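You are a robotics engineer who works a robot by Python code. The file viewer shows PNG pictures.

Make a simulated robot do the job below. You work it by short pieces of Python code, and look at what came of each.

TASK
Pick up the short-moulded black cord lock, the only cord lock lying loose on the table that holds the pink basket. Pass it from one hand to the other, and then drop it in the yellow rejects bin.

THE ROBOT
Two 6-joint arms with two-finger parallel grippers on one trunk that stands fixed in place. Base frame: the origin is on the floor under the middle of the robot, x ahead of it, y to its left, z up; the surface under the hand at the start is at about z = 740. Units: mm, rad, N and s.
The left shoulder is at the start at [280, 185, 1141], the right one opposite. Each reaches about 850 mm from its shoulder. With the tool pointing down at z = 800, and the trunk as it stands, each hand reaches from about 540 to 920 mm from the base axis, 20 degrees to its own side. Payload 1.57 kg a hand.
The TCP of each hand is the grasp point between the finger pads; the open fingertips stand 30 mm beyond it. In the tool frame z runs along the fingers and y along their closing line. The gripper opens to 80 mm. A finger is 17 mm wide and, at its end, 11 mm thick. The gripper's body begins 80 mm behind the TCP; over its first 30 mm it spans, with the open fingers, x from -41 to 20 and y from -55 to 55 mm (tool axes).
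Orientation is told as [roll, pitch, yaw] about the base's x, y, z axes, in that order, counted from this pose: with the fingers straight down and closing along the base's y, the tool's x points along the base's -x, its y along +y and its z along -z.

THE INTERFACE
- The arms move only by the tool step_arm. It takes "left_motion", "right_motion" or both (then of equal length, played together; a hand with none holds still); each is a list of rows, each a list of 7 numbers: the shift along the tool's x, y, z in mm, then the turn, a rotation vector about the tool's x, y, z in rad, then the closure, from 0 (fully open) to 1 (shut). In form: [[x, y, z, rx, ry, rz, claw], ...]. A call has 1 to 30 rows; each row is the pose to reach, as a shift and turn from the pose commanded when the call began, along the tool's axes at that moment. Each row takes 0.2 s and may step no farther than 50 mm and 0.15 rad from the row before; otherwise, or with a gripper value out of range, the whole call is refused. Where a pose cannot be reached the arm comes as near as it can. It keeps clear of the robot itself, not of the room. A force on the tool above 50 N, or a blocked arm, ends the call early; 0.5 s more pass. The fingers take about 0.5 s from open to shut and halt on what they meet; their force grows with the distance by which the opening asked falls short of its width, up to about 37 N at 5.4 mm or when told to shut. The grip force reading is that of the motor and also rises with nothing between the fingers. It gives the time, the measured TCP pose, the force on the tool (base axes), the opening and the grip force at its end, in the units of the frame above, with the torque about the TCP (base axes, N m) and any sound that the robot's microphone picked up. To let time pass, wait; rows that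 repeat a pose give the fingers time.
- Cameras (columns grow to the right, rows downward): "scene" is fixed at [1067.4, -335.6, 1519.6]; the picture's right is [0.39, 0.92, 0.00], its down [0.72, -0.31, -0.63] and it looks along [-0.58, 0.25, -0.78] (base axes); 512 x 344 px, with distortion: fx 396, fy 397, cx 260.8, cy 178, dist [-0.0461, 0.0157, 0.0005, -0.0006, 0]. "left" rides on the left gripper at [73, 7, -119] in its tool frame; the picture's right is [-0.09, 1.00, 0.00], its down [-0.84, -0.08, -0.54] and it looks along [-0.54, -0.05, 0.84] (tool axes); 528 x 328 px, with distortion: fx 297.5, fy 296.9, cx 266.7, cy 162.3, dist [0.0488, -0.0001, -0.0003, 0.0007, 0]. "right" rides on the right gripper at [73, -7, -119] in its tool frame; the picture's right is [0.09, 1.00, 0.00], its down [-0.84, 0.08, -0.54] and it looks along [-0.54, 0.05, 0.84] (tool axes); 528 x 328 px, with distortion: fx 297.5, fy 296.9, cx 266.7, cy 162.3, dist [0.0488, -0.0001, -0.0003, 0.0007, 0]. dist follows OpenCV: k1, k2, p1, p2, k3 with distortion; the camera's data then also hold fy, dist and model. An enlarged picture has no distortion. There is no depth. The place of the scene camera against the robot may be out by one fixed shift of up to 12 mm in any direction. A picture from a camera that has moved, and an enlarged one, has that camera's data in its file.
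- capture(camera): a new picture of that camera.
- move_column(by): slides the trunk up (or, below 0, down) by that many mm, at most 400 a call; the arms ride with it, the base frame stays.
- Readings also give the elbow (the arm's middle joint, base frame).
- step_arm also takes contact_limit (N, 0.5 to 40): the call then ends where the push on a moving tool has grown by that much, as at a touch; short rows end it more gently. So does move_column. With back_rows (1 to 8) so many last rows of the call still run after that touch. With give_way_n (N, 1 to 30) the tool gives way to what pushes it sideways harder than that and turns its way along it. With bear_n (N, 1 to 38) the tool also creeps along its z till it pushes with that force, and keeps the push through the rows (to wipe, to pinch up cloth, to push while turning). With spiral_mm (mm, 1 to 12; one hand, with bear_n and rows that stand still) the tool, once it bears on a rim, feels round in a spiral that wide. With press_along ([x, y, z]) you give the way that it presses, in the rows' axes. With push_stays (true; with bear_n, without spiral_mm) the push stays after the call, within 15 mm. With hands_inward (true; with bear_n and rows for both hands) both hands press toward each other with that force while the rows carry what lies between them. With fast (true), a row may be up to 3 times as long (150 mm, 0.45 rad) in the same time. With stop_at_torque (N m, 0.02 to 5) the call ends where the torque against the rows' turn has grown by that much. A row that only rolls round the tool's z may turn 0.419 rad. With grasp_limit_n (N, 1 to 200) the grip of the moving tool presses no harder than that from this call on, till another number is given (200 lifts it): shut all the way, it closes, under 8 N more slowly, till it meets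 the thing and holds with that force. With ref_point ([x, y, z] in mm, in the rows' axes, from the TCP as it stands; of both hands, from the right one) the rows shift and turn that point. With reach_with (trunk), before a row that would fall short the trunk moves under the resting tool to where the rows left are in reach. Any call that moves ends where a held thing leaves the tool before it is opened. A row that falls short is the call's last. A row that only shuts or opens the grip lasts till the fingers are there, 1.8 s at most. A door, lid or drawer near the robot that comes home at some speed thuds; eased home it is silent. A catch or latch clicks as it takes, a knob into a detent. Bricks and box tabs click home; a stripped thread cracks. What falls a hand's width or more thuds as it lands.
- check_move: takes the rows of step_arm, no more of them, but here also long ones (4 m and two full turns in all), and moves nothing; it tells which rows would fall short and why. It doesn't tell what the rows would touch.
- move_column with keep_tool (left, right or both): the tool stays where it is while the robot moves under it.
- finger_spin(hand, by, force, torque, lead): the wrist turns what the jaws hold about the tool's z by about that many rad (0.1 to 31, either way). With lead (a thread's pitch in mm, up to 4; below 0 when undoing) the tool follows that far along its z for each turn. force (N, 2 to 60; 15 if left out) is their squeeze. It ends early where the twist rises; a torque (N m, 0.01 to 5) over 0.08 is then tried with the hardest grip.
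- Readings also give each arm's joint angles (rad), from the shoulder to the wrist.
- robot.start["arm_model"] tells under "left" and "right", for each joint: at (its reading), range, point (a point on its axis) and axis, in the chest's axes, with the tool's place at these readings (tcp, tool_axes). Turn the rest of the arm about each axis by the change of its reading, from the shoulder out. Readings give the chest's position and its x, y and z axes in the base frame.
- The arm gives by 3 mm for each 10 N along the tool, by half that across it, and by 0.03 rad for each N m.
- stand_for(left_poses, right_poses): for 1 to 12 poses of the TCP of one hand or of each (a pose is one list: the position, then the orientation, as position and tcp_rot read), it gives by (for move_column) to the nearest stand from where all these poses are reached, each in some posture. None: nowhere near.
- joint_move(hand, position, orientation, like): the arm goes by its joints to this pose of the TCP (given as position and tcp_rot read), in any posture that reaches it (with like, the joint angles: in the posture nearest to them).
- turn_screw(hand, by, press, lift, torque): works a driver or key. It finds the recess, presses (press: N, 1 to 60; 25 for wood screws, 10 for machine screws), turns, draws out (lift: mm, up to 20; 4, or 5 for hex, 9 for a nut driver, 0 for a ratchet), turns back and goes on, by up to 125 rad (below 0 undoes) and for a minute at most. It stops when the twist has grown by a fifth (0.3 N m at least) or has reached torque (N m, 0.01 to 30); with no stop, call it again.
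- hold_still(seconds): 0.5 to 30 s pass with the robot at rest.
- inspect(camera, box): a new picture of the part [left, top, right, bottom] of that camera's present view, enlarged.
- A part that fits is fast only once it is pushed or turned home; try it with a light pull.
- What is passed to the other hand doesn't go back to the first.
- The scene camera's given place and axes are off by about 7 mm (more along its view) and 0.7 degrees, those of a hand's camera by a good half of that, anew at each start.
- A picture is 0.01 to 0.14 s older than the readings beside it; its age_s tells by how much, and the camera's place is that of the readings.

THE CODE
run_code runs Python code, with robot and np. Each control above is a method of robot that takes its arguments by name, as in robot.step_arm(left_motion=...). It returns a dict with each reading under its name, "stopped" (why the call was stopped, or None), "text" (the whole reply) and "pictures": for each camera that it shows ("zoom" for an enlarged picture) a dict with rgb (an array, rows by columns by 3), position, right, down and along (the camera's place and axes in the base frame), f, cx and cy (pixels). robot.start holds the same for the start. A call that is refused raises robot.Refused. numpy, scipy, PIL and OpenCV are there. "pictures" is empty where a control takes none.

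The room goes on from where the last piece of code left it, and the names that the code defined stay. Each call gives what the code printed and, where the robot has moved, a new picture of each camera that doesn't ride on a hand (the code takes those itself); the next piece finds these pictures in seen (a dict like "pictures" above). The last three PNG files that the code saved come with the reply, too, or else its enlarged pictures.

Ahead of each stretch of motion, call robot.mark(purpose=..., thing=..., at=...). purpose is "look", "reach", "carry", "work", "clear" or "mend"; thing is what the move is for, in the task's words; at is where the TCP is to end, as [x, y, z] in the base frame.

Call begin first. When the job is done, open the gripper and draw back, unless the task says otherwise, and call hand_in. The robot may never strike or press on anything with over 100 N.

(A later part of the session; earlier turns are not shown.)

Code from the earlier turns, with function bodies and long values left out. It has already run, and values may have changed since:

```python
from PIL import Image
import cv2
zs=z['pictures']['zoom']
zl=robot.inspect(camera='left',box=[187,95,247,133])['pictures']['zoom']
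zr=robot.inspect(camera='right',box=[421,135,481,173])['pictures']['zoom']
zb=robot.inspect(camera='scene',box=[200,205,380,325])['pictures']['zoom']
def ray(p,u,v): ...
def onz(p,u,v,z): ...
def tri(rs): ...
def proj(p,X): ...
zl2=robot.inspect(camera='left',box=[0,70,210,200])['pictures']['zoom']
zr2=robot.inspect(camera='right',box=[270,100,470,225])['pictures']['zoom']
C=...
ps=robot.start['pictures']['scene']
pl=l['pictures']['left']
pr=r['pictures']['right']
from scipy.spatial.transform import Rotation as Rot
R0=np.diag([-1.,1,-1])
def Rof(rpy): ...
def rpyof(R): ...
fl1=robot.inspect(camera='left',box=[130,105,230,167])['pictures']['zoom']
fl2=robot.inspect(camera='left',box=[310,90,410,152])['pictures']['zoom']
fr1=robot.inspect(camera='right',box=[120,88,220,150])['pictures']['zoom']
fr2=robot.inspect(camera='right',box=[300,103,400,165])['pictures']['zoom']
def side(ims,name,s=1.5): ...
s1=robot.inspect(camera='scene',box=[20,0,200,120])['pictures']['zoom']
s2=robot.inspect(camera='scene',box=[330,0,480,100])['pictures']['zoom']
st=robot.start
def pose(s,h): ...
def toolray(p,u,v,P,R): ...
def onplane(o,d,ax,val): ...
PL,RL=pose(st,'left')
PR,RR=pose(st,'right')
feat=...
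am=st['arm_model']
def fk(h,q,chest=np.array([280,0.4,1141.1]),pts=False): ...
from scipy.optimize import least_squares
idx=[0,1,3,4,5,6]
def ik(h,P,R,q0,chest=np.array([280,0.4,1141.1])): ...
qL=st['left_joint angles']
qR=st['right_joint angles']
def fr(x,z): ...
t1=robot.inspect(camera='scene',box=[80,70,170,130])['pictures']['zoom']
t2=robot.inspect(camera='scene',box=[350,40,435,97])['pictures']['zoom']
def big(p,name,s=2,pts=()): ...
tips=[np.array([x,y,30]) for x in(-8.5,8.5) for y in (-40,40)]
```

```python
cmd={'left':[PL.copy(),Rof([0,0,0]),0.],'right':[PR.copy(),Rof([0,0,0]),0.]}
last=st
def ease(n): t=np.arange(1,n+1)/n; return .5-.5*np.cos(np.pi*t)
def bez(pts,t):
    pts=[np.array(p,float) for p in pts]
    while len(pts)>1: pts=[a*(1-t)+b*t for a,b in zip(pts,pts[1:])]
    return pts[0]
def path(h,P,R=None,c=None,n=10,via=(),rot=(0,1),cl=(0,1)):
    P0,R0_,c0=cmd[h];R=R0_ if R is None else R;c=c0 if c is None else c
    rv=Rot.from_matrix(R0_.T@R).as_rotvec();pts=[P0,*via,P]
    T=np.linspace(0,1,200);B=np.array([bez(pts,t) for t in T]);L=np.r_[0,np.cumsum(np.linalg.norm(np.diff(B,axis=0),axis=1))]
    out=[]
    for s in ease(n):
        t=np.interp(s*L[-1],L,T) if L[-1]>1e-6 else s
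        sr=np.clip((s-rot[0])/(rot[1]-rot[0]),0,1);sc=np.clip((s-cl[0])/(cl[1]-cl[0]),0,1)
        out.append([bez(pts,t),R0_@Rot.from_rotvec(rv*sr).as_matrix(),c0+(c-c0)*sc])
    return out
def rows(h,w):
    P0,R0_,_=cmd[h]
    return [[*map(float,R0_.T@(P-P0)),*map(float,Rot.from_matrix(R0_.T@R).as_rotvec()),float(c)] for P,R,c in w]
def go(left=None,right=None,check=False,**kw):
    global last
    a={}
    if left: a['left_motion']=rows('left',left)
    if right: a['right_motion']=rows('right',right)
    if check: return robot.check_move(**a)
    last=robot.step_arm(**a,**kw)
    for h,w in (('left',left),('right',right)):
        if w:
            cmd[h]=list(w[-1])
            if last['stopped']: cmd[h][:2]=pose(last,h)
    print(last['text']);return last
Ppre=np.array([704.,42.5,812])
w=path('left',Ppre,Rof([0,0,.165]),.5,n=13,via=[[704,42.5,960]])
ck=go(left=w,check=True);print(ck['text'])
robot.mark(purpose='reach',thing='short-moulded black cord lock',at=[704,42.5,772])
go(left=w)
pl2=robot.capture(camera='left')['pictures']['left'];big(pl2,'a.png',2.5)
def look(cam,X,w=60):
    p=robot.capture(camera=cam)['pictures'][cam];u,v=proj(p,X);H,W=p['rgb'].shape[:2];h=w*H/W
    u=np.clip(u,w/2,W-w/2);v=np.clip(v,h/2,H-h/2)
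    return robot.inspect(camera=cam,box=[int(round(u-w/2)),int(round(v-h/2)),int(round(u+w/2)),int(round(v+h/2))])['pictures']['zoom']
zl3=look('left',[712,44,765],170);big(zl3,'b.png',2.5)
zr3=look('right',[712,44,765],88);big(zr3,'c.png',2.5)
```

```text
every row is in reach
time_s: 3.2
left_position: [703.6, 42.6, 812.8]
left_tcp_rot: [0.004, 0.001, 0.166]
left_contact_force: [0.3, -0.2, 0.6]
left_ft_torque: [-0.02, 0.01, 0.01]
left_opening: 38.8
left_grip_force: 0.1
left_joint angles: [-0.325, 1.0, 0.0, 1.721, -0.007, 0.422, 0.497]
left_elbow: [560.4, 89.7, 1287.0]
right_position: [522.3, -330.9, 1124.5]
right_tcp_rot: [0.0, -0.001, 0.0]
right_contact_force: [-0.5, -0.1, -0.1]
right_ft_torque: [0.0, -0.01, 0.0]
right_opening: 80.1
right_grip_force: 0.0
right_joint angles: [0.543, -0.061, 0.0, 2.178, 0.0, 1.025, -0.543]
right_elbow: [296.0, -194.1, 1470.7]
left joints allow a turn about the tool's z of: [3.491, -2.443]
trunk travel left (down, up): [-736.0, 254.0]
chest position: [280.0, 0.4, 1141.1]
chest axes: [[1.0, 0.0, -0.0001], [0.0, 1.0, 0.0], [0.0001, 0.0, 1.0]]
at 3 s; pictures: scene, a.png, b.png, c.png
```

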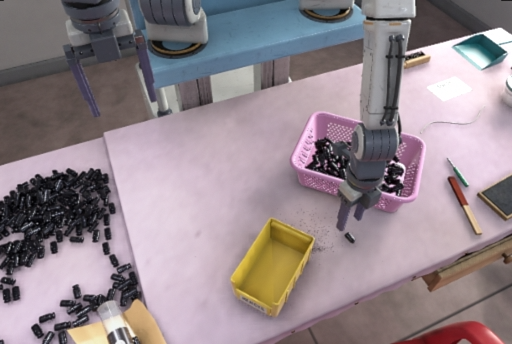

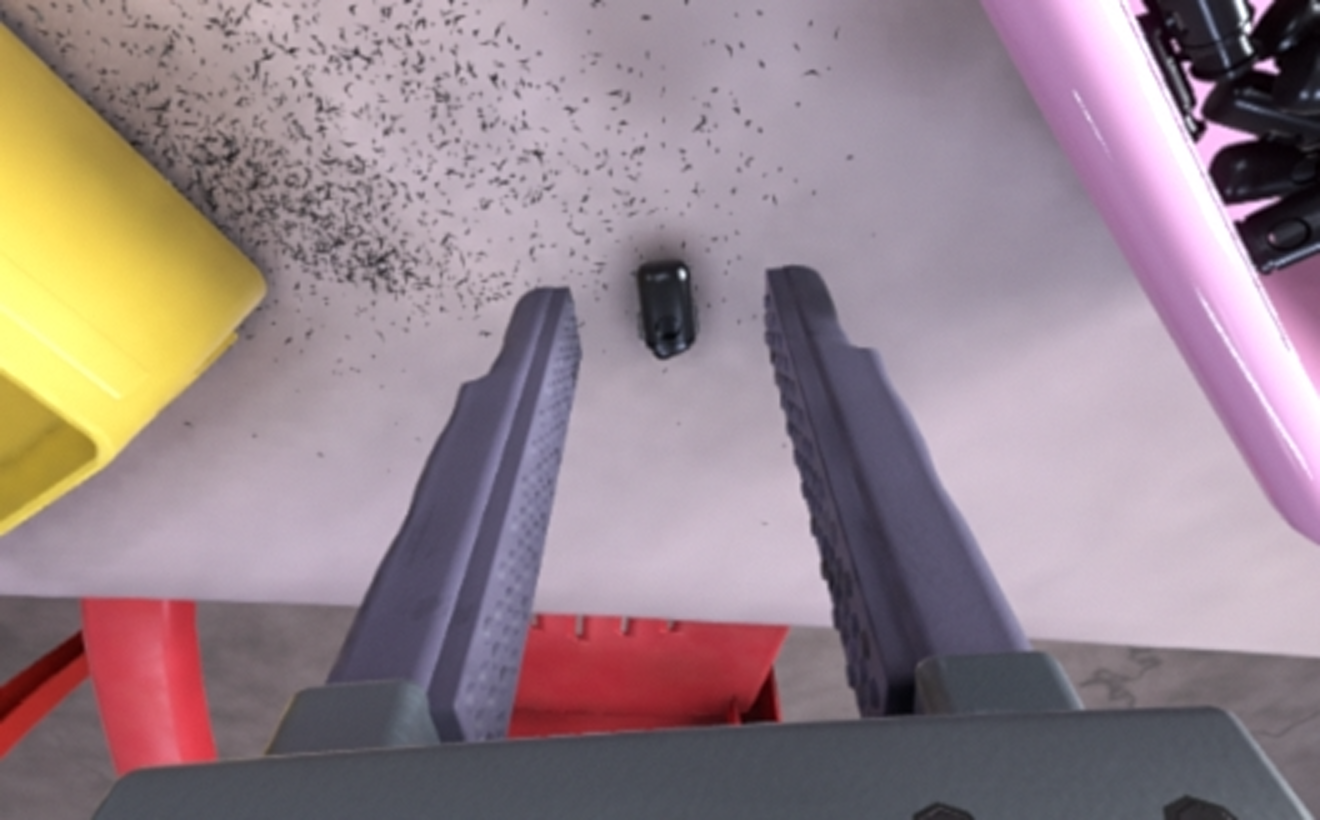

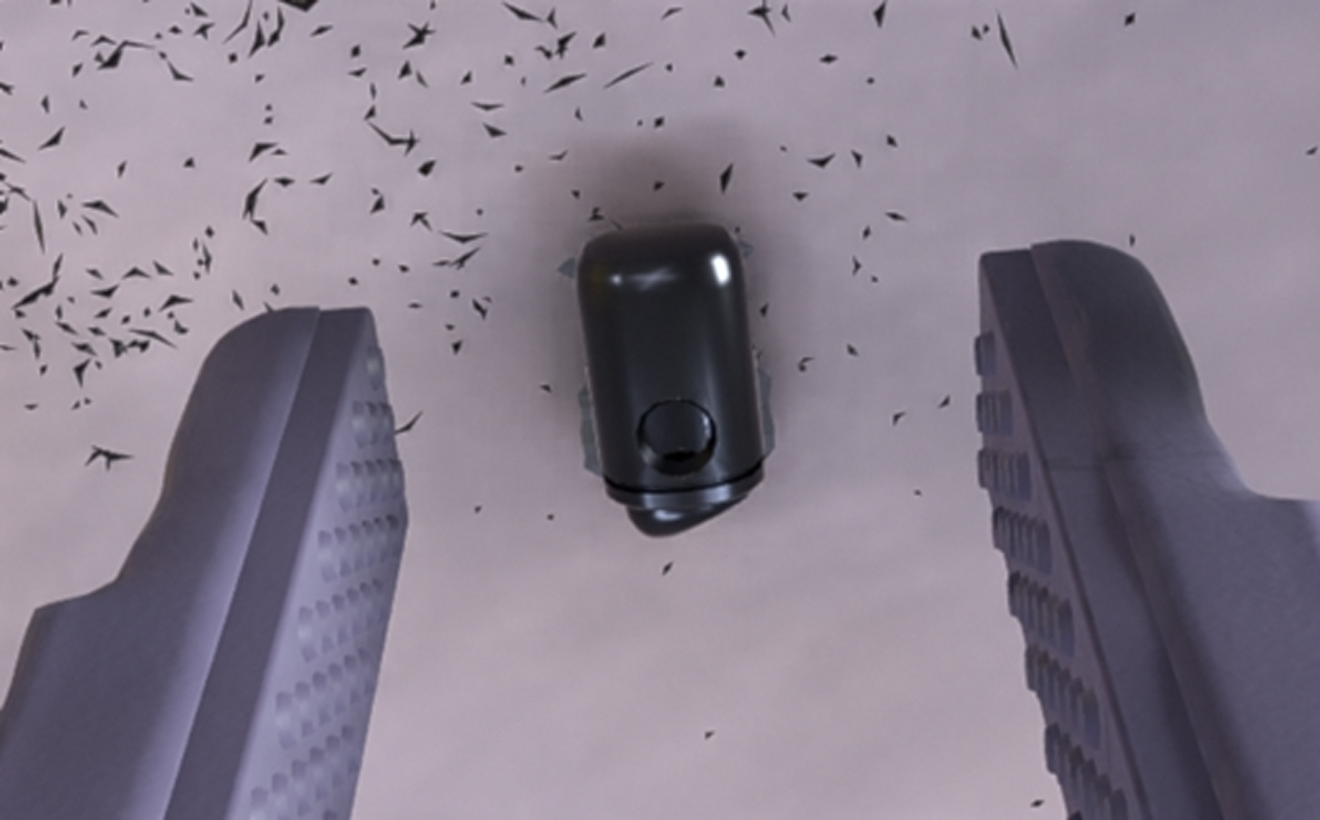

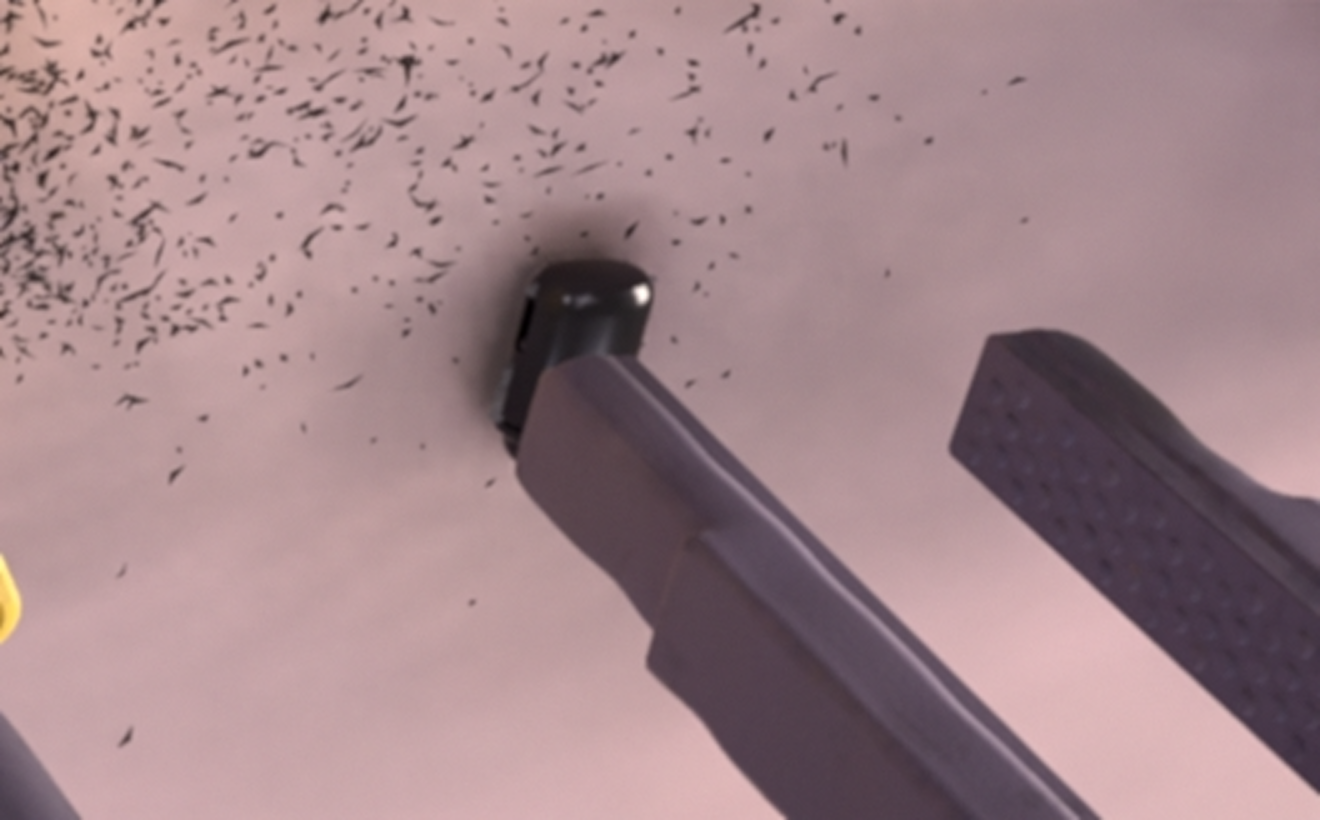

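```python
s3=last
zs3=look('scene',[705,25,765],85);big(zs3,'a.png',2.5)
for nm,a in (('S1',(726,177)),('S3',(668,568)),('S4',(103,456)),('S5',(1130,19)),('S6',(709,735)),('S7',(1007,38)),('S8',(981,803))):
    X=onz(zl3,(a[0]+.5)/2.5-.5,(a[1]+.5)/2.5-.5,740)
    print(nm,X,'zl',proj(zl,X),'zr3',proj(zr3,X)*2.5,'zs3',proj(zs3,X+[7,-12,0])*2.5)
```

```text
S1 [701.673  48.744 740.   ] zl [277.392  77.503] zr3 [628.779 239.026] zs3 [681.653 511.445]
S3 [741.062  46.572 740.   ] zl [301.249 258.463] zr3 [485.689 496.447] zs3 [806.594 725.003]
S4 [732.894  -6.706 740.   ] zl [ 38.111 244.368] zr3 [116.091 412.553] zs3 [467.731 805.261]
S5 [685.476  81.22  740.   ] zl [427.879 -15.939] zr3 [932.987 148.061] zs3 [807.252 359.09 ]
S6 [760.058  52.084 740.   ] zl [342.945 338.039] zr3 [467.505 617.948] zs3 [907.261 816.449]
S7 [687.818  71.211 740.   ] zl [378.691   0.254] zr3 [847.919 157.946] zs3 [760.026 392.136]
S8 [766.427  80.559 740.   ] zl [481.505 353.675] zr3 [651.919 672.569] zs3 [1094.736  784.28 ]
at 3 s; pictures: a.png
```

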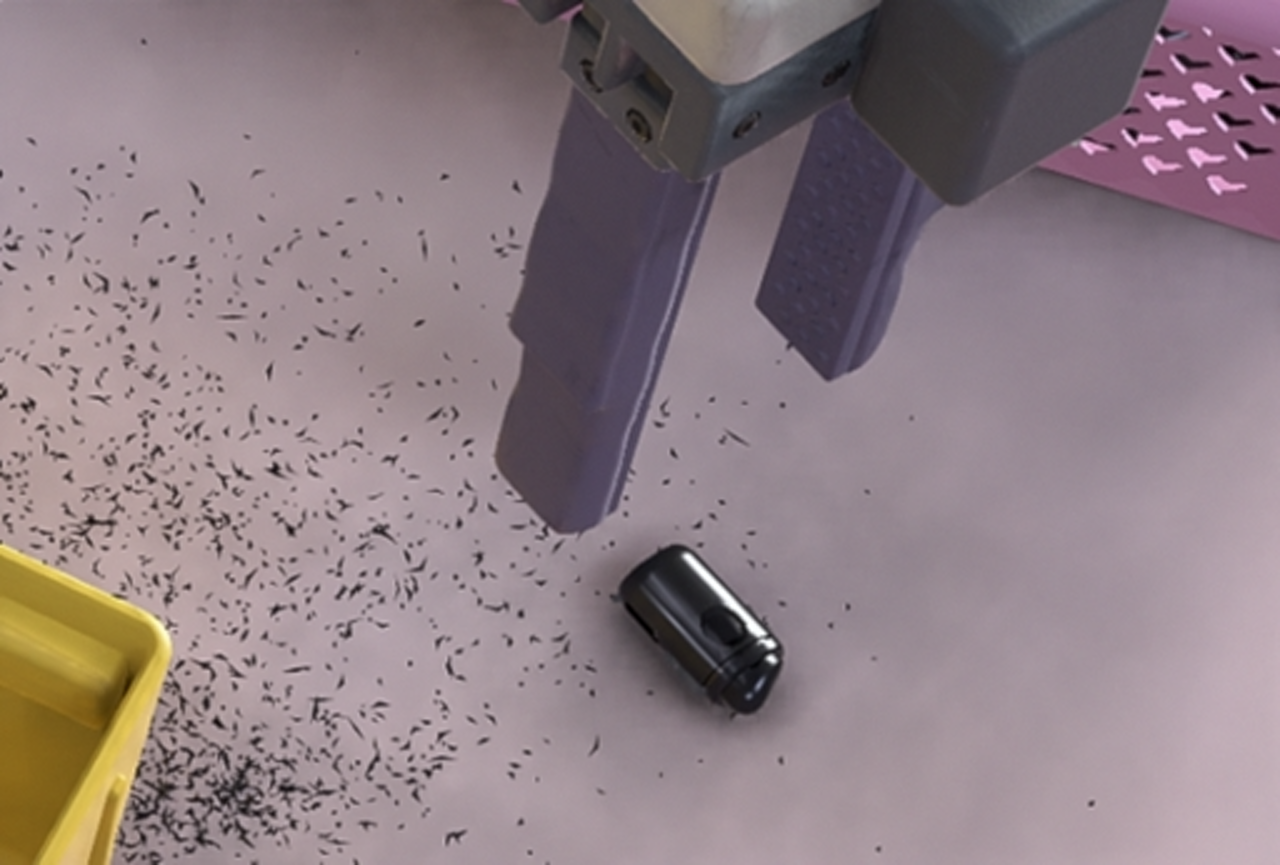

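```python
def px(a,s): return ((a[0]+.5)/s-.5,(a[1]+.5)/s-.5)
def tag(p,cam,s):
    p['cam']=cam;p['Rt']=np.eye(3) if cam=='scene' else pose(s,cam)[1];return p
for p_ in (zs,zb,t1,t2,zs3,ps): tag(p_,'scene',st)
for p_ in (zl,zl2,fl1,fl2,pl): tag(p_,'left',st)
for p_ in (zr,zr2,fr1,fr2,pr): tag(p_,'right',st)
tag(zl3,'left',s3);tag(pl2,'left',s3);tag(zr3,'right',s3)
ci={'scene':0,'left':6,'right':12}
def corr(p,x):
    i=ci[p['cam']];q=dict(p);q['position']=p['position']+p['Rt']@x[i:i+3]
    D=Rot.from_rotvec(p['Rt']@x[i+3:i+6]/1000).as_matrix()
    for k in('right','down','along'):q[k]=D@p[k]
    return q
S=2.5
pts=[ # (on table, obs)
(1,[(zl,(274,74)),(zl3,px((726,177),S)),(zr3,px((631,229),S))]),
(1,[(zl,(298,251)),(zl3,px((668,568),S)),(zr3,px((490,483),S)),(zs3,px((781,761),S))]),
(1,[(zl,(42,237)),(zl3,px((103,456),S)),(zr3,px((130,401),S)),(zs3,px((453,837),S))]),
(1,[(zl3,px((1130,19),S)),(zr3,px((929,140),S)),(zs3,px((782,405),S))]),
(1,[(zl3,px((709,735),S)),(zr3,px((471,602),S)),(zs3,px((878,849),S))]),
(1,[(zl3,px((1007,38),S)),(zr3,px((843,150),S)),(zs3,px((735,438),S))]),
(1,[(zl3,px((981,803),S)),(zs3,px((1091,803),S))]),
(1,[(zl,(165,202)),(zr3,px((348,384),S)),(zs3,px((596,746),S))]),
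(1,[(zl,(454,72)),(zl3,px((1311,151),S)),(zr3,px((1024,220),S)),(zs3,px((912,418),S))]),
]
for k,(s,l_,r_) in C.items(): pts.append((0,[(zb,px(s,2)),(zl2,px(l_,2)),(zr2,px(r_,2))]))
tipobs=[(s3,'left',1,1,zl3,px((981,254),S)),(s3,'left',1,1,zr3,px((990,337),S)),(s3,'left',1,1,zs3,px((756,304),S)),
(s3,'left',-1,1,zr3,px((949,449),S)),(s3,'left',-1,1,zs3,px((828,381),S)),(s3,'left',1,-1,zl3,px((370,308),S)),(s3,'left',-1,-1,zl3,px((408,522),S)),(s3,'left',-1,-1,zs3,px((615,511),S)),
(st,'right',-1,-1,t1,px((299,657),S)),(st,'right',-1,1,t1,px((1015,471),S)),(st,'left',-1,-1,t2,px((348,639),S)),(st,'left',-1,1,t2,px((891,484),S)),(st,'left',1,1,t2,px((815,416),S))]
for h in feat:
    for (p_,u,v,y),sx in zip(feat[h],(1,-1,1,-1)): tipobs.append((st,h,sx,np.sign(y),p_,px((u,v),1.5)))
def res(x):
    out=[x[0:3]/9,x[3:6]/8,x[6:9]/3,x[9:12]/5,x[12:15]/3,x[15:18]/5,[(x[18]-740)/5,x[19]/2,(x[20]-8.5)/.5]]
    for j,(t,obs) in enumerate(pts):
        X=x[21+3*j:24+3*j]
        if t: out.append([(X[2]-x[18])/.2])
        for p_,uv in obs:
            q=corr(p_,x);out.append((proj(q,X)-uv)/q['f']/(.001 if t else .003))
    for s,h,sx,sy,p_,uv in tipobs:
        P,R=pose(s,h);X=P+R@[sx*x[20],sy*(s[h+'_opening']/2+x[19]),30]
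        q=corr(p_,x);out.append((proj(q,X)-uv)/q['f']/(.002 if p_['cam']==h else .001))
    return np.concatenate(out)
def solve():
    x0=np.r_[np.zeros(18),740,1,8.5,np.concatenate([tri([ray(p_,*uv) for p_,uv in o])[0] for t,o in pts])]
    so=least_squares(res,x0);print(so.x[:18].reshape(3,6),so.x[18:21],np.sqrt(np.mean(so.fun**2)),np.abs(so.fun).max(),np.sqrt(np.diag(np.linalg.inv(so.jac.T@so.jac)))[18:21]);return so.x
xc=solve()
cl3=corr(zl3,xc);cs3=corr(zs3,xc);cr=corr(zr,xc);cl=corr(zl,xc)
print('hole',tri([ray(cl3,*px((677,436),S)),ray(cs3,*px((724,626),S)),ray(cr,270,195),ray(cl,271,186)]))
print('flash',tri([ray(cl3,*px((560,268),S)),ray(cs3,*px((611,598),S)),ray(cl,209,123)]))
P3,R3=pose(s3,'left')
for zz in (745,747):
  for nm,p_,a in (('blunt',cl3,(660,245)),('sideL',cl3,(587,365)),('sideR',cl3,(754,345)),('endL',cl3,(606,484)),('endR',cl3,(764,464)),('tip',cl3,(655,536)),('tipS',cs3,(748,714)),('bluntS',cs3,(645,562))):
    X=onz(p_,*px(a,S),zz);print(zz,nm,X,R3.T@(X-P3))
```

```text
[[-2.043 11.356 -5.677  7.203  9.597  1.304]
 [-6.027 -3.541  7.326 -3.719  2.932 -4.177]
 [-8.105  1.095  7.624 -4.325  0.421 -1.778]] [741.307   0.679   8.027] 2.2118096489677144 16.76548755237637 [0.517 0.177 0.101]
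hole (array([723.159,  44.766, 749.948]), [0.9837845442657531, 0.8580720803499262, 1.0860720318929893, 1.8444092594549442])
flash (array([710.367,  34.029, 744.905]), [1.4106004483886965, 1.0411927950725137, 1.486439509566547])
745 blunt [709.078  41.558 745.   ] [-5.299 -2.204 67.786]
745 sideL [720.32   36.187 745.   ] [-15.498  -9.359  67.748]
745 sideR [717.41   50.153 745.   ] [-14.937   4.896  67.805]
745 endL [731.56   38.507 745.   ] [-26.967  -8.928  67.738]
745 endR [728.566  52.114 745.   ] [-26.263   4.987  67.794]
745 tip [736.424  43.17  745.   ] [-32.535  -5.133  67.748]
745 tipS [734.976  41.702 745.   ] [-30.864  -6.341  67.744]
745 bluntS [706.228  41.229 745.   ] [-2.433 -2.057 67.79 ]
747 blunt [708.273  41.496 747.   ] [-4.492 -2.124 65.788]
747 sideL [719.39   36.184 747.   ] [-14.578  -9.2    65.749]
747 sideR [716.512  49.996 747.   ] [-14.023   4.897  65.806]
747 endL [730.505  38.478 747.   ] [-25.92   -8.774  65.74 ]
747 endR [727.544  51.935 747.   ] [-25.223   4.987  65.795]
747 tip [735.315  43.09  747.   ] [-31.426  -5.02   65.749]
747 tipS [735.835  40.75  747.   ] [-31.552  -7.414  65.739]
747 bluntS [707.162  40.279 747.   ] [-3.195 -3.141 65.785]
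at 3 s; pictures: none, as the robot has not moved
```

```python
def report(x):
    for j,(t,obs) in enumerate(pts):
        X=x[21+3*j:24+3*j];print(j,X,[(p_['cam'],np.round((proj(corr(p_,x),X)-uv)/p_['f']*1000,1).tolist()) for p_,uv in obs])
    for s,h,sx,sy,p_,uv in tipobs:
        P,R=pose(s,h);X=P+R@[sx*x[20],sy*(s[h+'_opening']/2+x[19]),30]
        print(s['time_s'],h,sx,sy,p_['cam'],np.round((proj(corr(p_,x),X)-uv)/p_['f']*1000,1))
report(xc)
for p_ in (zl,zl2,fl1,fl2,zl3,zr,zr3,fr1,fr2,zs3): print(p_['cam'],p_['f'],p_['cx'],p_['cy'],p_['position'],p_['along'])
print(R3.T@(zl3['position']-P3),R3.T@zl3['along'],RL.T@(zl['position']-PL),RL.T@zl['along'])
```

```text
0 [704.022  46.937 741.185] [('left', [-3.7, 3.5]), ('left', [1.4, -1.0]), ('right', [0.7, 0.5])]
1 [741.633  44.988 741.157] [('left', [-3.9, 3.2]), ('left', [1.1, -0.6]), ('right', [1.2, -0.3]), ('scene', [0.9, -0.9])]
2 [733.953  -5.884 741.153] [('left', [-4.1, 3.3]), ('left', [0.8, -0.7]), ('right', [1.6, 0.0]), ('scene', [1.4, -0.8])]
3 [688.586  77.637 741.322] [('left', [0.1, -0.4]), ('right', [-0.5, 0.8]), ('scene', [0.5, 0.1])]
4 [759.897  49.986 741.234] [('left', [-0.5, 0.3]), ('right', [0.9, -0.3]), ('scene', [0.6, -0.8])]
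5 [690.874  68.041 741.294] [('left', [-0.2, -0.3]), ('right', [0.1, 0.7]), ('scene', [0.8, -0.0])]
6 [765.916  77.556 741.304] [('left', [1.1, 0.6]), ('scene', [-4.6, 1.6])]
7 [728.315  21.191 741.111] [('left', [-2.5, 2.5]), ('right', [2.3, -0.9]), ('scene', [0.9, -1.3])]
8 [698.564  93.224 742.007] [('left', [16.8, -13.5]), ('left', [-6.1, 2.1]), ('right', [-2.6, 1.4]), ('scene', [-0.9, 0.4])]
9 [ 643.396 -118.018  814.553] [('scene', [1.1, -0.4]), ('left', [-0.2, 0.4]), ('right', [-0.4, -0.6])]
10 [723.555 -57.122 813.127] [('scene', [2.0, 1.7]), ('left', [-1.4, 1.0]), ('right', [1.1, -2.0])]
11 [ 820.205 -183.362  811.394] [('scene', [2.1, 0.8]), ('left', [-1.3, 2.0]), ('right', [0.5, -3.0])]
12 [ 739.891 -244.43   810.924] [('scene', [0.6, 1.6]), ('left', [-0.9, 1.7]), ('right', [1.4, -2.3])]
3.2 left 1 1 left [-0.5 -3.3]
3.2 left 1 1 right [-1.4 -1.1]
3.2 left 1 1 scene [-0.   0.7]
3.2 left -1 1 right [-1.5 -0.2]
3.2 left -1 1 scene [0.1 0.6]
3.2 left 1 -1 left [-0.  -4.7]
3.2 left -1 -1 left [-0.7 -4.9]
3.2 left -1 -1 scene [ 0.6 -0.1]
0.0 right -1 -1 scene [-0.1 -0.4]
0.0 right -1 1 scene [-0.7  0.4]
0.0 left -1 -1 scene [ 0.1 -0.1]
0.0 left -1 1 scene [0.1 0.2]
0.0 left 1 1 scene [0.  0.1]
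0.0 left 1 -1 left [-0.1  3.9]
0.0 left -1 -1 left [0.7 1.6]
0.0 left 1 1 left [3.  4.8]
0.0 left -1 1 left [2.8 3.9]
0.0 right 1 -1 right [-0.5  0.5]
0.0 right -1 -1 right [0.  0.4]
0.0 right 1 1 right [-0.1 -0.3]
0.0 right -1 1 right [-0.3 -0. ]
left 2572.6 692.3 581.3 [ 517.9  147.8 1221.9] [ 0.54  -0.049 -0.84 ]
left 753.5 661.6 232.8 [ 517.9  147.8 1221.9] [ 0.54  -0.049 -0.84 ]
left 1577.7 720.1 303.5 [ 517.9  147.8 1221.9] [ 0.54  -0.049 -0.84 ]
left 1575.7 -225.3 382.1 [ 517.9  147.8 1221.9] [ 0.54  -0.049 -0.84 ]
left 927.7 269.2 272.2 [629.9  38.4 932.7] [ 0.541  0.042 -0.84 ]
right 2605.8 -1317.7 235.8 [ 447.2 -336.1 1244.5] [ 0.539  0.051 -0.841]
right 1827.6 -878.3 190.1 [ 447.3 -336.1 1244.3] [ 0.538  0.051 -0.841]
right 1575.7 771.5 392.8 [ 447.2 -336.1 1244.5] [ 0.539  0.051 -0.841]
right 1575.7 -173.4 313.8 [ 447.2 -336.1 1244.5] [ 0.539  0.051 -0.841]
scene 2362.9 -252.3 -105.4 [1067.4 -335.6 1519.6] [-0.577  0.247 -0.778]
[  73.501    8.515 -119.793] [-0.541 -0.051  0.839] [  75.02     7.78  -120.433] [-0.541 -0.049  0.84 ]
at 3 s; pictures: none, as the robot has not moved
```

```python
pts=[p_ for j,p_ in enumerate(pts) if j not in (6,8)]
xc=solve();report(xc)
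cl3=corr(zl3,xc);cs3=corr(zs3,xc);cr=corr(zr,xc);cl=corr(zl,xc)
for nm,X in (('hole',tri([ray(cl3,*px((677,436),S)),ray(cs3,*px((724,626),S)),ray(cr,270,195),ray(cl,271,186)])),('flash',tri([ray(cl3,*px((560,268),S)),ray(cs3,*px((611,598),S)),ray(cl,209,123)]))): print(nm,X,R3.T@(X[0]-P3))
for zz in (746,):
  for nm,p_,a in (('blunt',cl3,(660,245)),('sideL',cl3,(587,365)),('sideR',cl3,(754,345)),('endL',cl3,(606,484)),('endR',cl3,(764,464)),('tip',cl3,(655,536)),('tipS',cs3,(748,714)),('bluntS',cs3,(645,562))):
    X=onz(p_,*px(a,S),zz);print(zz,nm,X,R3.T@(X-P3))
c_=robot.capture(camera='left');print(c_['text'])
```

```text
[[-4.261  8.536 -4.867  9.418  6.743 -1.788]
 [-3.999 -2.449  5.536  0.431 -3.659  0.087]
 [-7.039  1.467  5.892 -1.322 -1.09  -1.777]] [740.488   1.104   8.147] 0.6495430847652688 2.346376637026738 [0.533 0.184 0.103]
0 [704.524  46.722 740.484] [('left', [0.2, -0.2]), ('left', [-0.1, -0.1]), ('right', [0.1, 0.4])]
1 [742.769  44.619 740.491] [('left', [0.0, 0.2]), ('left', [-0.1, -0.2]), ('right', [-0.0, 0.3]), ('scene', [0.3, -0.0])]
2 [734.814  -6.974 740.511] [('left', [-0.8, 0.2]), ('left', [0.4, -0.2]), ('right', [-0.4, 0.1]), ('scene', [0.2, 0.2])]
3 [688.801  78.213 740.476] [('left', [-0.1, -0.1]), ('right', [0.2, 0.4]), ('scene', [0.1, -0.0])]
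4 [761.228  49.957 740.497] [('left', [-0.1, -0.3]), ('right', [0.1, 0.5]), ('scene', [0.5, 0.2])]
5 [691.094  68.477 740.455] [('left', [-0.3, -0.0]), ('right', [0.6, 0.3]), ('scene', [0.3, -0.2])]
6 [729.546  20.02  740.501] [('left', [0.3, 0.1]), ('right', [-0.2, -0.2]), ('scene', [-0.3, -0.0])]
7 [ 643.12  -119.484  816.891] [('scene', [-0.8, -2.0]), ('left', [0.8, -0.1]), ('right', [-0.9, 0.5])]
8 [723.622 -58.711 815.47 ] [('scene', [0.5, 0.5]), ('left', [-0.4, -0.1]), ('right', [0.3, -0.1])]
9 [ 819.927 -185.259  815.   ] [('scene', [0.2, -0.8]), ('left', [0.4, 0.9]), ('right', [-0.7, -0.8])]
10 [ 739.256 -246.081  814.624] [('scene', [-1.7, -0.6]), ('left', [0.7, 1.1]), ('right', [0.3, -0.7])]
3.2 left 1 1 left [-0.7 -3.3]
3.2 left 1 1 right [-0.  -1.5]
3.2 left 1 1 scene [-0.5 -0.2]
3.2 left -1 1 right [-0.3 -0.3]
3.2 left -1 1 scene [-0.2 -0.1]
3.2 left 1 -1 left [-1.5 -3.9]
3.2 left -1 -1 left [-1.7 -4.7]
3.2 left -1 -1 scene [-0.3 -0.3]
0.0 right -1 -1 scene [-0.5 -0. ]
0.0 right -1 1 scene [0.5 0.3]
0.0 left -1 -1 scene [-0.3  0.2]
0.0 left -1 1 scene [0.3 0.3]
0.0 left 1 1 scene [ 0.  -0.1]
0.0 left 1 -1 left [0.8 4.6]
0.0 left -1 -1 left [2.  1.7]
0.0 left 1 1 left [0.9 4.6]
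0.0 left -1 1 left [1.1 3.3]
0.0 right 1 -1 right [0.3 0.1]
0.0 right -1 -1 right [0.9 0.1]
0.0 right 1 1 right [-0.5 -0.1]
0.0 right -1 1 right [-0.7  0.3]
hole (array([723.821,  43.979, 750.849]), [0.025605857386196317, 0.21570269922914861, 0.3316767800721578, 0.3226714913732638]) [-20.233  -2.229  61.922]
flash (array([711.179,  33.178, 746.171]), [0.17712299031339668, 0.2753861386711932, 0.1154659305150001]) [ -5.985 -10.811  66.58 ]
746 blunt [708.752  41.472 746.   ] [-4.962 -2.231 66.787]
746 sideL [720.098  36.013 746.   ] [-15.249  -9.489  66.747]
746 sideR [717.197  50.097 746.   ] [-14.716   4.88   66.805]
746 endL [731.475  38.304 746.   ] [-26.849  -9.11   66.737]
746 endR [728.483  52.03  746.   ] [-26.166   4.922  66.794]
746 tip [736.411  42.985 746.   ] [-32.491  -5.309  66.747]
746 tipS [736.221  41.447 746.   ] [-32.049  -6.794  66.741]
746 bluntS [707.522  41.025 746.   ] [-3.674 -2.469 66.787]
taken
at 3 s; pictures: none, as the robot has not moved
```

```python
Pg=P3+R3@[-6.3,-2.3,40.8]
robot.mark(purpose='reach',thing='short-moulded black cord lock',at=Pg.tolist())
tgt=cmd['left'][0]+(Pg-P3)
go(left=path('left',tgt,c=.6,n=6,via=[tgt+[0,0,22]]),contact_limit=5)
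s4=last
zl4=tag(look('left',[712,42,746],170),'left',s4);big(zl4,'a.png',2.5)
zs4=tag(look('scene',[720,27,750],85),'scene',s4);big(zs4,'b.png',2.5)
```

```text
time_s: 5.5
left_position: [711.3, 41.0, 771.5]
left_tcp_rot: [0.004, 0.001, 0.166]
left_contact_force: [0.1, 0.5, -0.4]
left_ft_torque: [-0.05, 0.0, 0.0]
left_opening: 33.2
left_grip_force: 0.1
left_joint angles: [-0.323, 1.117, 0.0, 1.634, -0.007, 0.391, 0.496]
left_elbow: [577.3, 85.3, 1254.5]
right_position: [522.4, -330.9, 1124.5]
right_tcp_rot: [0.0, -0.001, 0.0]
right_contact_force: [-0.5, 0.3, 0.1]
right_ft_torque: [0.0, -0.02, 0.01]
right_opening: 80.1
right_grip_force: 0.1
right_joint angles: [0.543, -0.061, 0.0, 2.178, 0.0, 1.025, -0.543]
right_elbow: [296.0, -194.1, 1470.7]
left joints allow a turn about the tool's z of: [3.491, -2.443]
trunk travel left (down, up): [-736.0, 254.0]
chest position: [280.0, 0.4, 1141.1]
chest axes: [[1.0, 0.0, -0.0001], [0.0, 1.0, 0.0], [0.0001, 0.0, 1.0]]
at 5 s; pictures: scene, a.png, b.png
```

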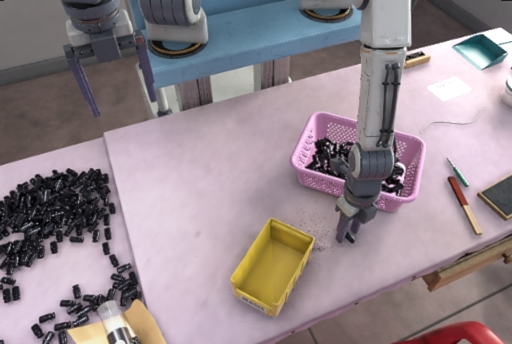

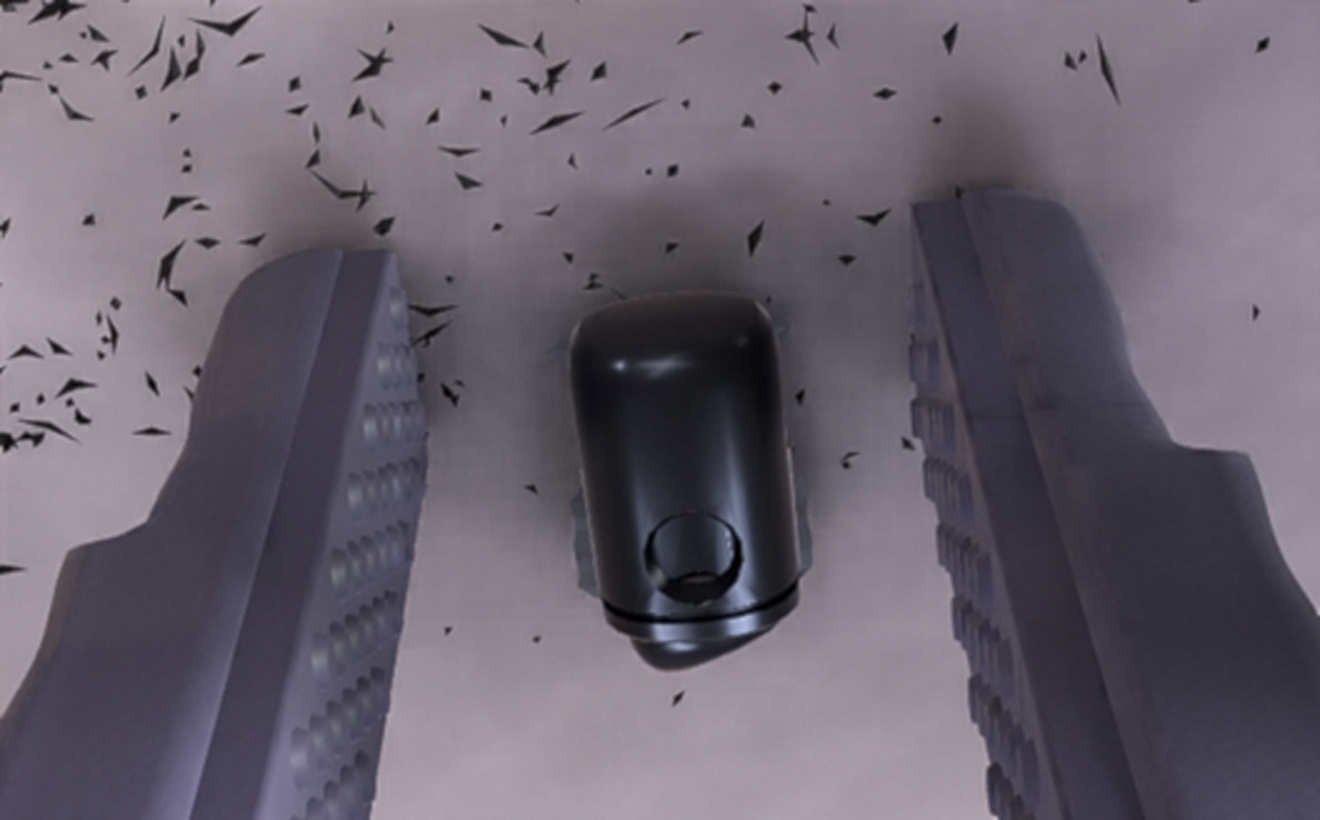

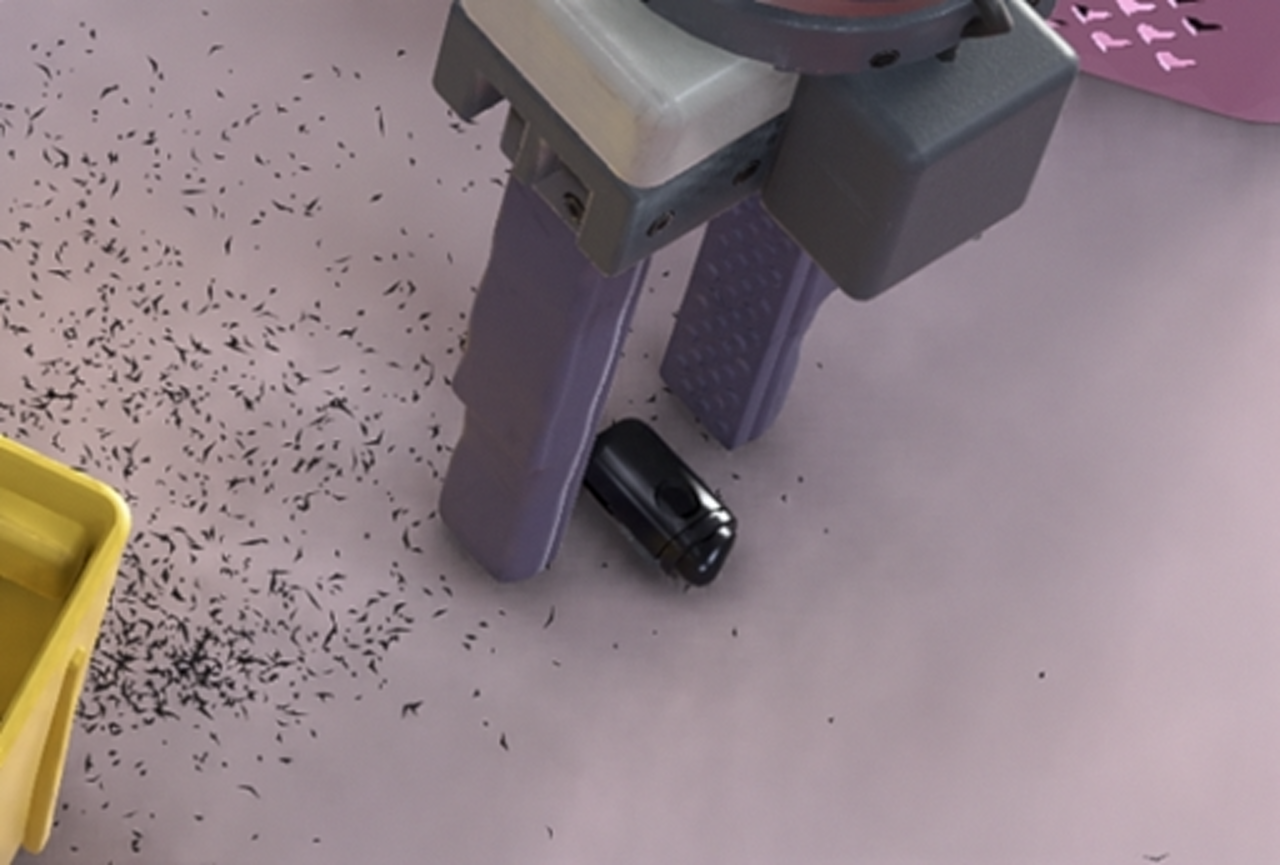

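```python
go(left=path('left',cmd['left'][0],c=1.,n=1),grasp_limit_n=18)
s5=last
zl5=tag(look('left',[712,42,746],170),'left',s5);big(zl5,'a.png',2.5)
zs5=tag(look('scene',[720,27,750],85),'scene',s5);big(zs5,'b.png',2.5)
```

```text
time_s: 7.1
left_position: [711.4, 40.8, 771.8]
left_tcp_rot: [0.004, 0.001, 0.166]
left_contact_force: [0.9, 0.5, 0.3]
left_mean force: [-0.18, -0.07, -0.06]
left_ft_torque: [0.0, 0.01, 0.02]
left_opening: 13.4
left_grip_force: 18.0
left_joint angles: [-0.323, 1.117, 0.0, 1.634, -0.007, 0.393, 0.496]
left_elbow: [577.3, 85.3, 1254.5]
right_position: [522.3, -330.9, 1124.5]
right_tcp_rot: [0.0, -0.001, 0.0]
right_contact_force: [0.2, 0.3, 0.5]
right_mean force: [-0.05, -0.11, 0.0]
right_ft_torque: [-0.01, 0.01, -0.02]
right_opening: 80.1
right_grip_force: 0.1
right_joint angles: [0.543, -0.061, 0.0, 2.178, 0.0, 1.025, -0.543]
right_elbow: [296.0, -194.1, 1470.7]
left joints allow a turn about the tool's z of: [3.491, -2.443]
trunk travel left (down, up): [-736.0, 254.0]
chest position: [280.0, 0.4, 1141.1]
chest axes: [[1.0, 0.0, -0.0001], [0.0, 1.0, 0.0], [0.0001, 0.0, 1.0]]
at 7 s; pictures: scene, a.png, b.png
```

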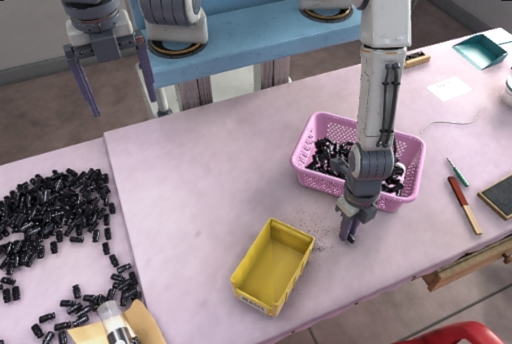

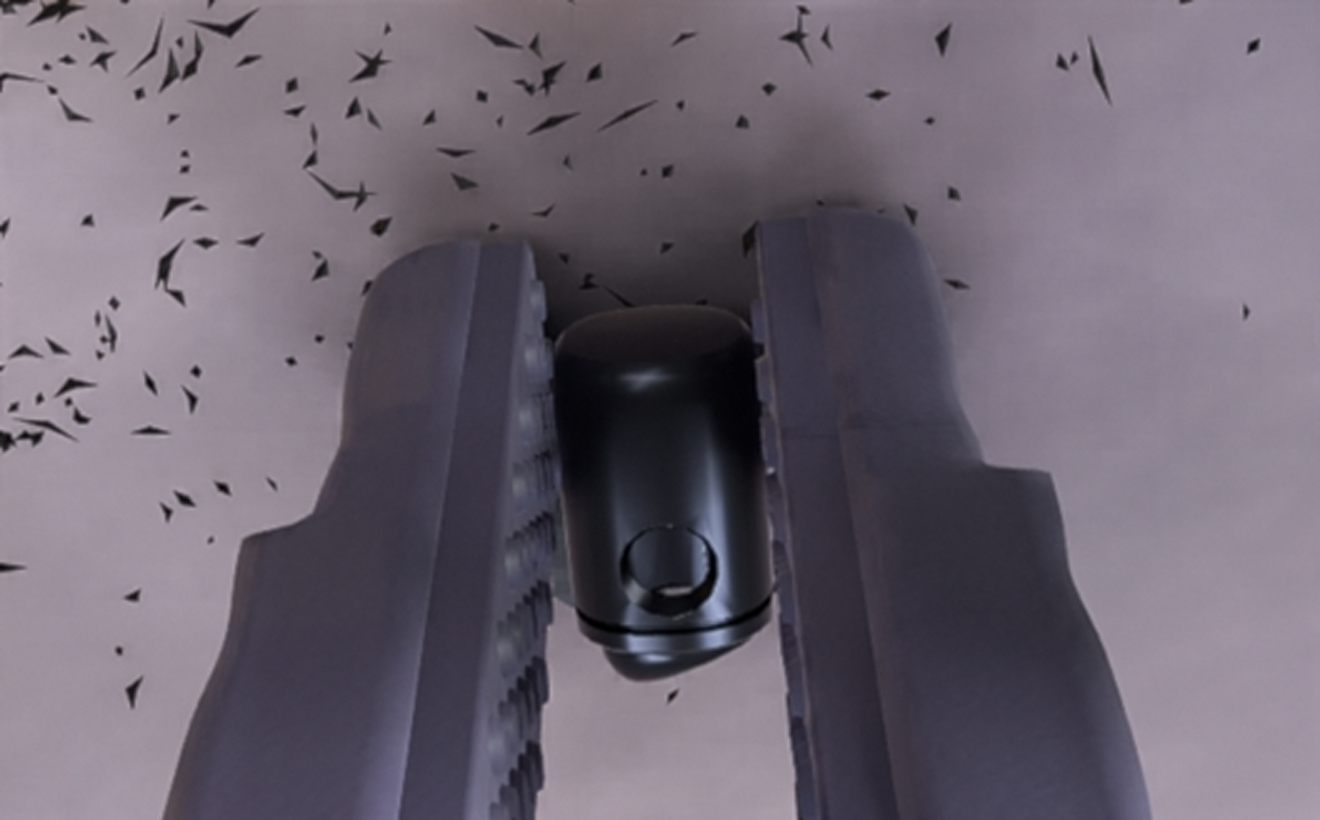

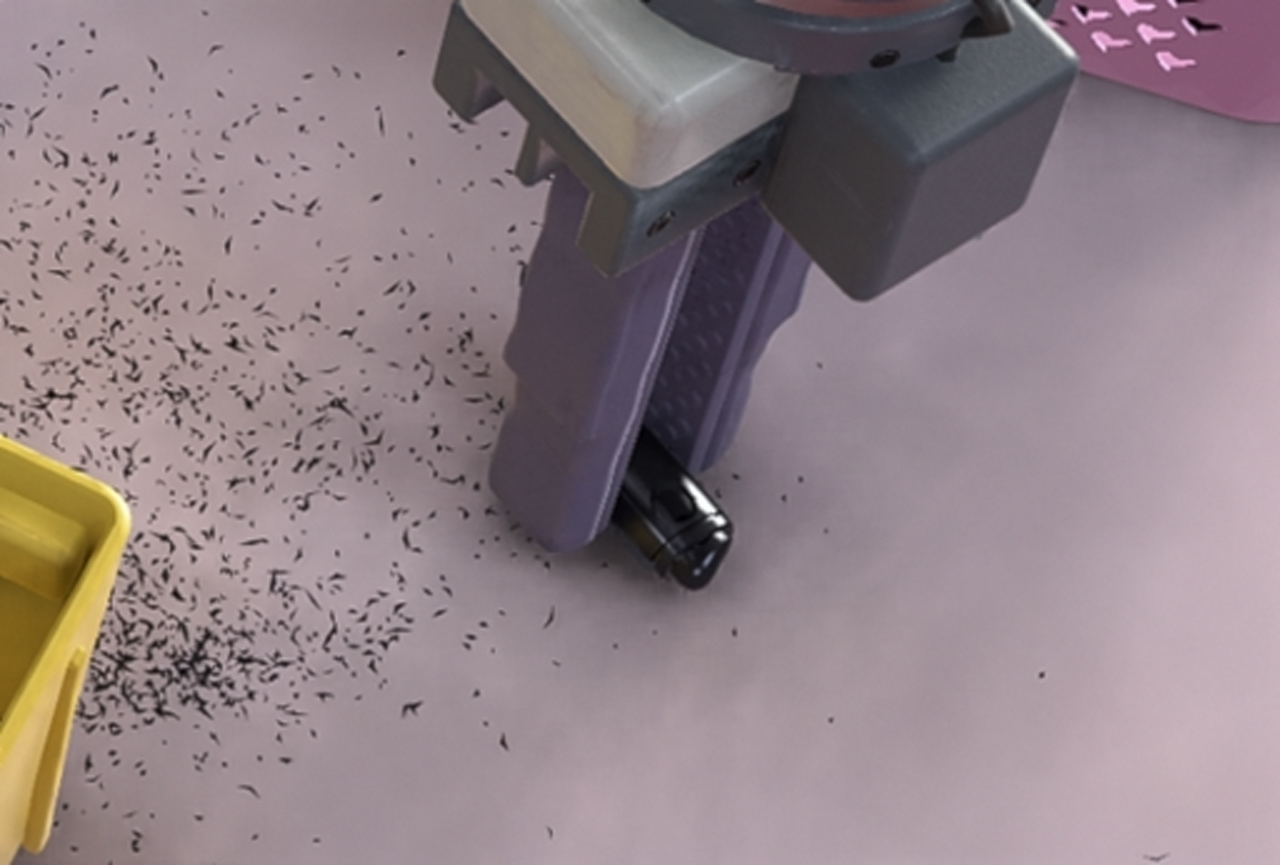

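```python
H=np.array([680.,0,885]);s=c=np.sqrt(.5)
RlH=fr([0,c,-s],[0,-s,-c]);RrH=fr([0,-c,-s],[0,s,-c])
PlH=H-25.5*RlH[:,2]
PrH=PlH+RlH@[-40.5,0,25.5]
PrPre=PrH-32*RrH[:,2]
n=22
P0=cmd['left'][0]
wl=path('left',PlH,RlH,n=n,via=[P0+[0,0,95]])
# position leads, the turn follows once the tips are off the table
wp=path('left',PlH,RlH,n=17,via=[P0+[0,0,95]]);wq=path('left',PlH,RlH,n=20)
wl=[[wp[min(i,16)][0],(cmd['left'][1] if i<2 else wq[i-2][1]),1.] for i in range(n)]
wr=path('right',PrPre,RrH,.55,n=n,via=[PrPre-110*RrH[:,2]])
for h,w in (('left',wl),('right',wr)):
    q=last[h+'_joint angles'];pp=cmd[h]
    for P,R,c_ in w:
        q,e=ik(h,P,R,q);print(h,P.round(0),q,round(e,2),round(np.linalg.norm(P-pp[0]),1),round(Rot.from_matrix(pp[1].T@R).magnitude(),3));pp=(P,R)
print(go(wl,wr,check=True)['text'])
```

```text
left [711.  41. 772.] [-0.323  1.116  0.     1.637 -0.     0.388  0.488] 0.0 1.2 0.0
left [711.  41. 776.] [-0.323  1.107  0.     1.642 -0.     0.392  0.488] 0.0 3.6 0.0
left [710.  41. 782.] [-0.322  1.089  0.     1.656  0.005  0.391  0.472] 0.0 5.8 0.011
left [710.  41. 790.] [-0.319  1.063  0.     1.683  0.023  0.375  0.423] 0.0 7.8 0.034
left [710.  41. 799.] [-0.314  1.03   0.     1.722  0.06   0.346  0.335] 0.0 9.6 0.056
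left [709.  40. 810.] [-0.307  0.991  0.     1.768  0.127  0.309  0.196] 0.0 11.1 0.076
left [708.  39. 822.] [-0.297  0.949  0.     1.821  0.248  0.267 -0.014] 0.0 12.1 0.095
left [706.  38. 835.] [-0.283  0.905  0.     1.875  0.454  0.231 -0.326] 0.0 12.8 0.111
left [704.  36. 847.] [-0.265  0.864  0.     1.929  0.755  0.215 -0.748] 0.0 13.0 0.125
left [701.  34. 860.] [-0.244  0.827  0.     1.978  1.076  0.231 -1.203] 0.0 12.8 0.135
left [697.  31. 871.] [-0.219  0.796  0.     2.02   1.313  0.278 -1.582] 0.0 12.1 0.142
left [693.  28. 881.] [-0.192  0.775  0.     2.052  1.443  0.344 -1.862] 0.0 11.0 0.146
left [689.  25. 889.] [-0.165  0.763  0.     2.072  1.498  0.417 -2.069] 0.0 9.6 0.146
left [686.  22. 895.] [-0.137  0.761  0.     2.081  1.505  0.492 -2.228] 0.0 7.8 0.142
left [683.  20. 900.] [-0.111  0.768  0.     2.077  1.485  0.564 -2.353] 0.0 5.8 0.135
left [681.  19. 902.] [-0.087  0.783  0.     2.062  1.45   0.63  -2.453] 0.0 3.6 0.125
left [680.  18. 903.] [-0.065  0.803  0.     2.038  1.407  0.689 -2.531] 0.0 1.2 0.111
left [680.  18. 903.] [-0.048  0.825  0.     2.011  1.365  0.738 -2.592] 0.0 0.0 0.095
left [680.  18. 903.] [-0.035  0.842  0.     1.986  1.329  0.778 -2.637] 0.0 0.0 0.076
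left [680.  18. 903.] [-0.027  0.856  0.     1.967  1.302  0.807 -2.669] 0.0 0.0 0.056
left [680.  18. 903.] [-0.022  0.864  0.     1.954  1.285  0.824 -2.688] 0.0 0.0 0.034
left [680.  18. 903.] [-0.021  0.867  0.     1.95   1.279  0.83  -2.694] 0.0 0.0 0.011
right [ 523. -330. 1124.] [ 0.541 -0.059  0.     2.181  0.005  1.019 -0.551] 0.0 1.9 0.009
right [ 527. -325. 1122.] [ 0.533 -0.055  0.     2.186  0.02   1.007 -0.573] 0.0 5.7 0.026
right [ 532. -319. 1118.] [ 0.519 -0.05   0.     2.194  0.046  0.988 -0.611] 0.0 9.4 0.043
right [ 539. -309. 1113.] [ 0.501 -0.04   0.     2.205  0.082  0.963 -0.665] 0.0 12.9 0.059
right [ 548. -297. 1106.] [ 0.479 -0.025  0.     2.217  0.129  0.931 -0.736] 0.0 16.1 0.073
right [ 558. -284. 1098.] [ 0.453 -0.004  0.     2.23   0.188  0.895 -0.826] 0.0 19.0 0.087
right [ 570. -268. 1089.] [ 0.425  0.024  0.     2.241  0.259  0.856 -0.935] 0.0 21.6 0.098
right [ 582. -250. 1079.] [ 0.394  0.061  0.     2.249  0.343  0.817 -1.064] 0.0 23.6 0.108
right [ 595. -232. 1068.] [ 0.362  0.108  0.     2.252  0.439  0.783 -1.213] 0.0 25.2 0.115
right [ 608. -212. 1056.] [ 0.329  0.163  0.     2.249  0.544  0.755 -1.378] 0.0 26.3 0.12
right [ 621. -192. 1043.] [ 0.296  0.226  0.     2.239  0.653  0.738 -1.553] 0.0 26.9 0.122
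right [ 633. -172. 1030.] [ 0.263  0.295  0.     2.221  0.759  0.733 -1.73 ] 0.0 26.9 0.122
right [ 645. -153. 1017.] [ 0.231  0.367  0.     2.196  0.856  0.74  -1.899] 0.0 26.3 0.12
right [ 655. -134. 1004.] [ 0.2    0.439  0.     2.165  0.937  0.755 -2.054] 0.0 25.2 0.115
right [ 663. -116.  991.] [ 0.171  0.509  0.     2.13   1.002  0.776 -2.19 ] 0.0 23.6 0.108
right [670. -99. 978.] [ 0.144  0.575  0.     2.093  1.052  0.8   -2.305] 0.0 21.6 0.098
right [674. -85. 967.] [ 0.121  0.634  0.     2.058  1.088  0.823 -2.402] 0.0 19.0 0.087
right [677. -73. 957.] [ 0.101  0.684  0.     2.026  1.114  0.844 -2.48 ] 0.0 16.1 0.073
right [679. -64. 948.] [ 0.085  0.724  0.     2.001  1.131  0.861 -2.541] 0.0 12.9 0.059
right [680. -57. 942.] [ 0.074  0.754  0.     1.983  1.143  0.873 -2.585] 0.0 9.4 0.043
right [680. -53. 938.] [ 0.067  0.771  0.     1.972  1.149  0.881 -2.611] 0.0 5.7 0.026
right [680. -51. 936.] [ 0.065  0.777  0.     1.968  1.151  0.883 -2.62 ] 0.0 1.9 0.009
every row is in reach
at 7 s; pictures: scene
```

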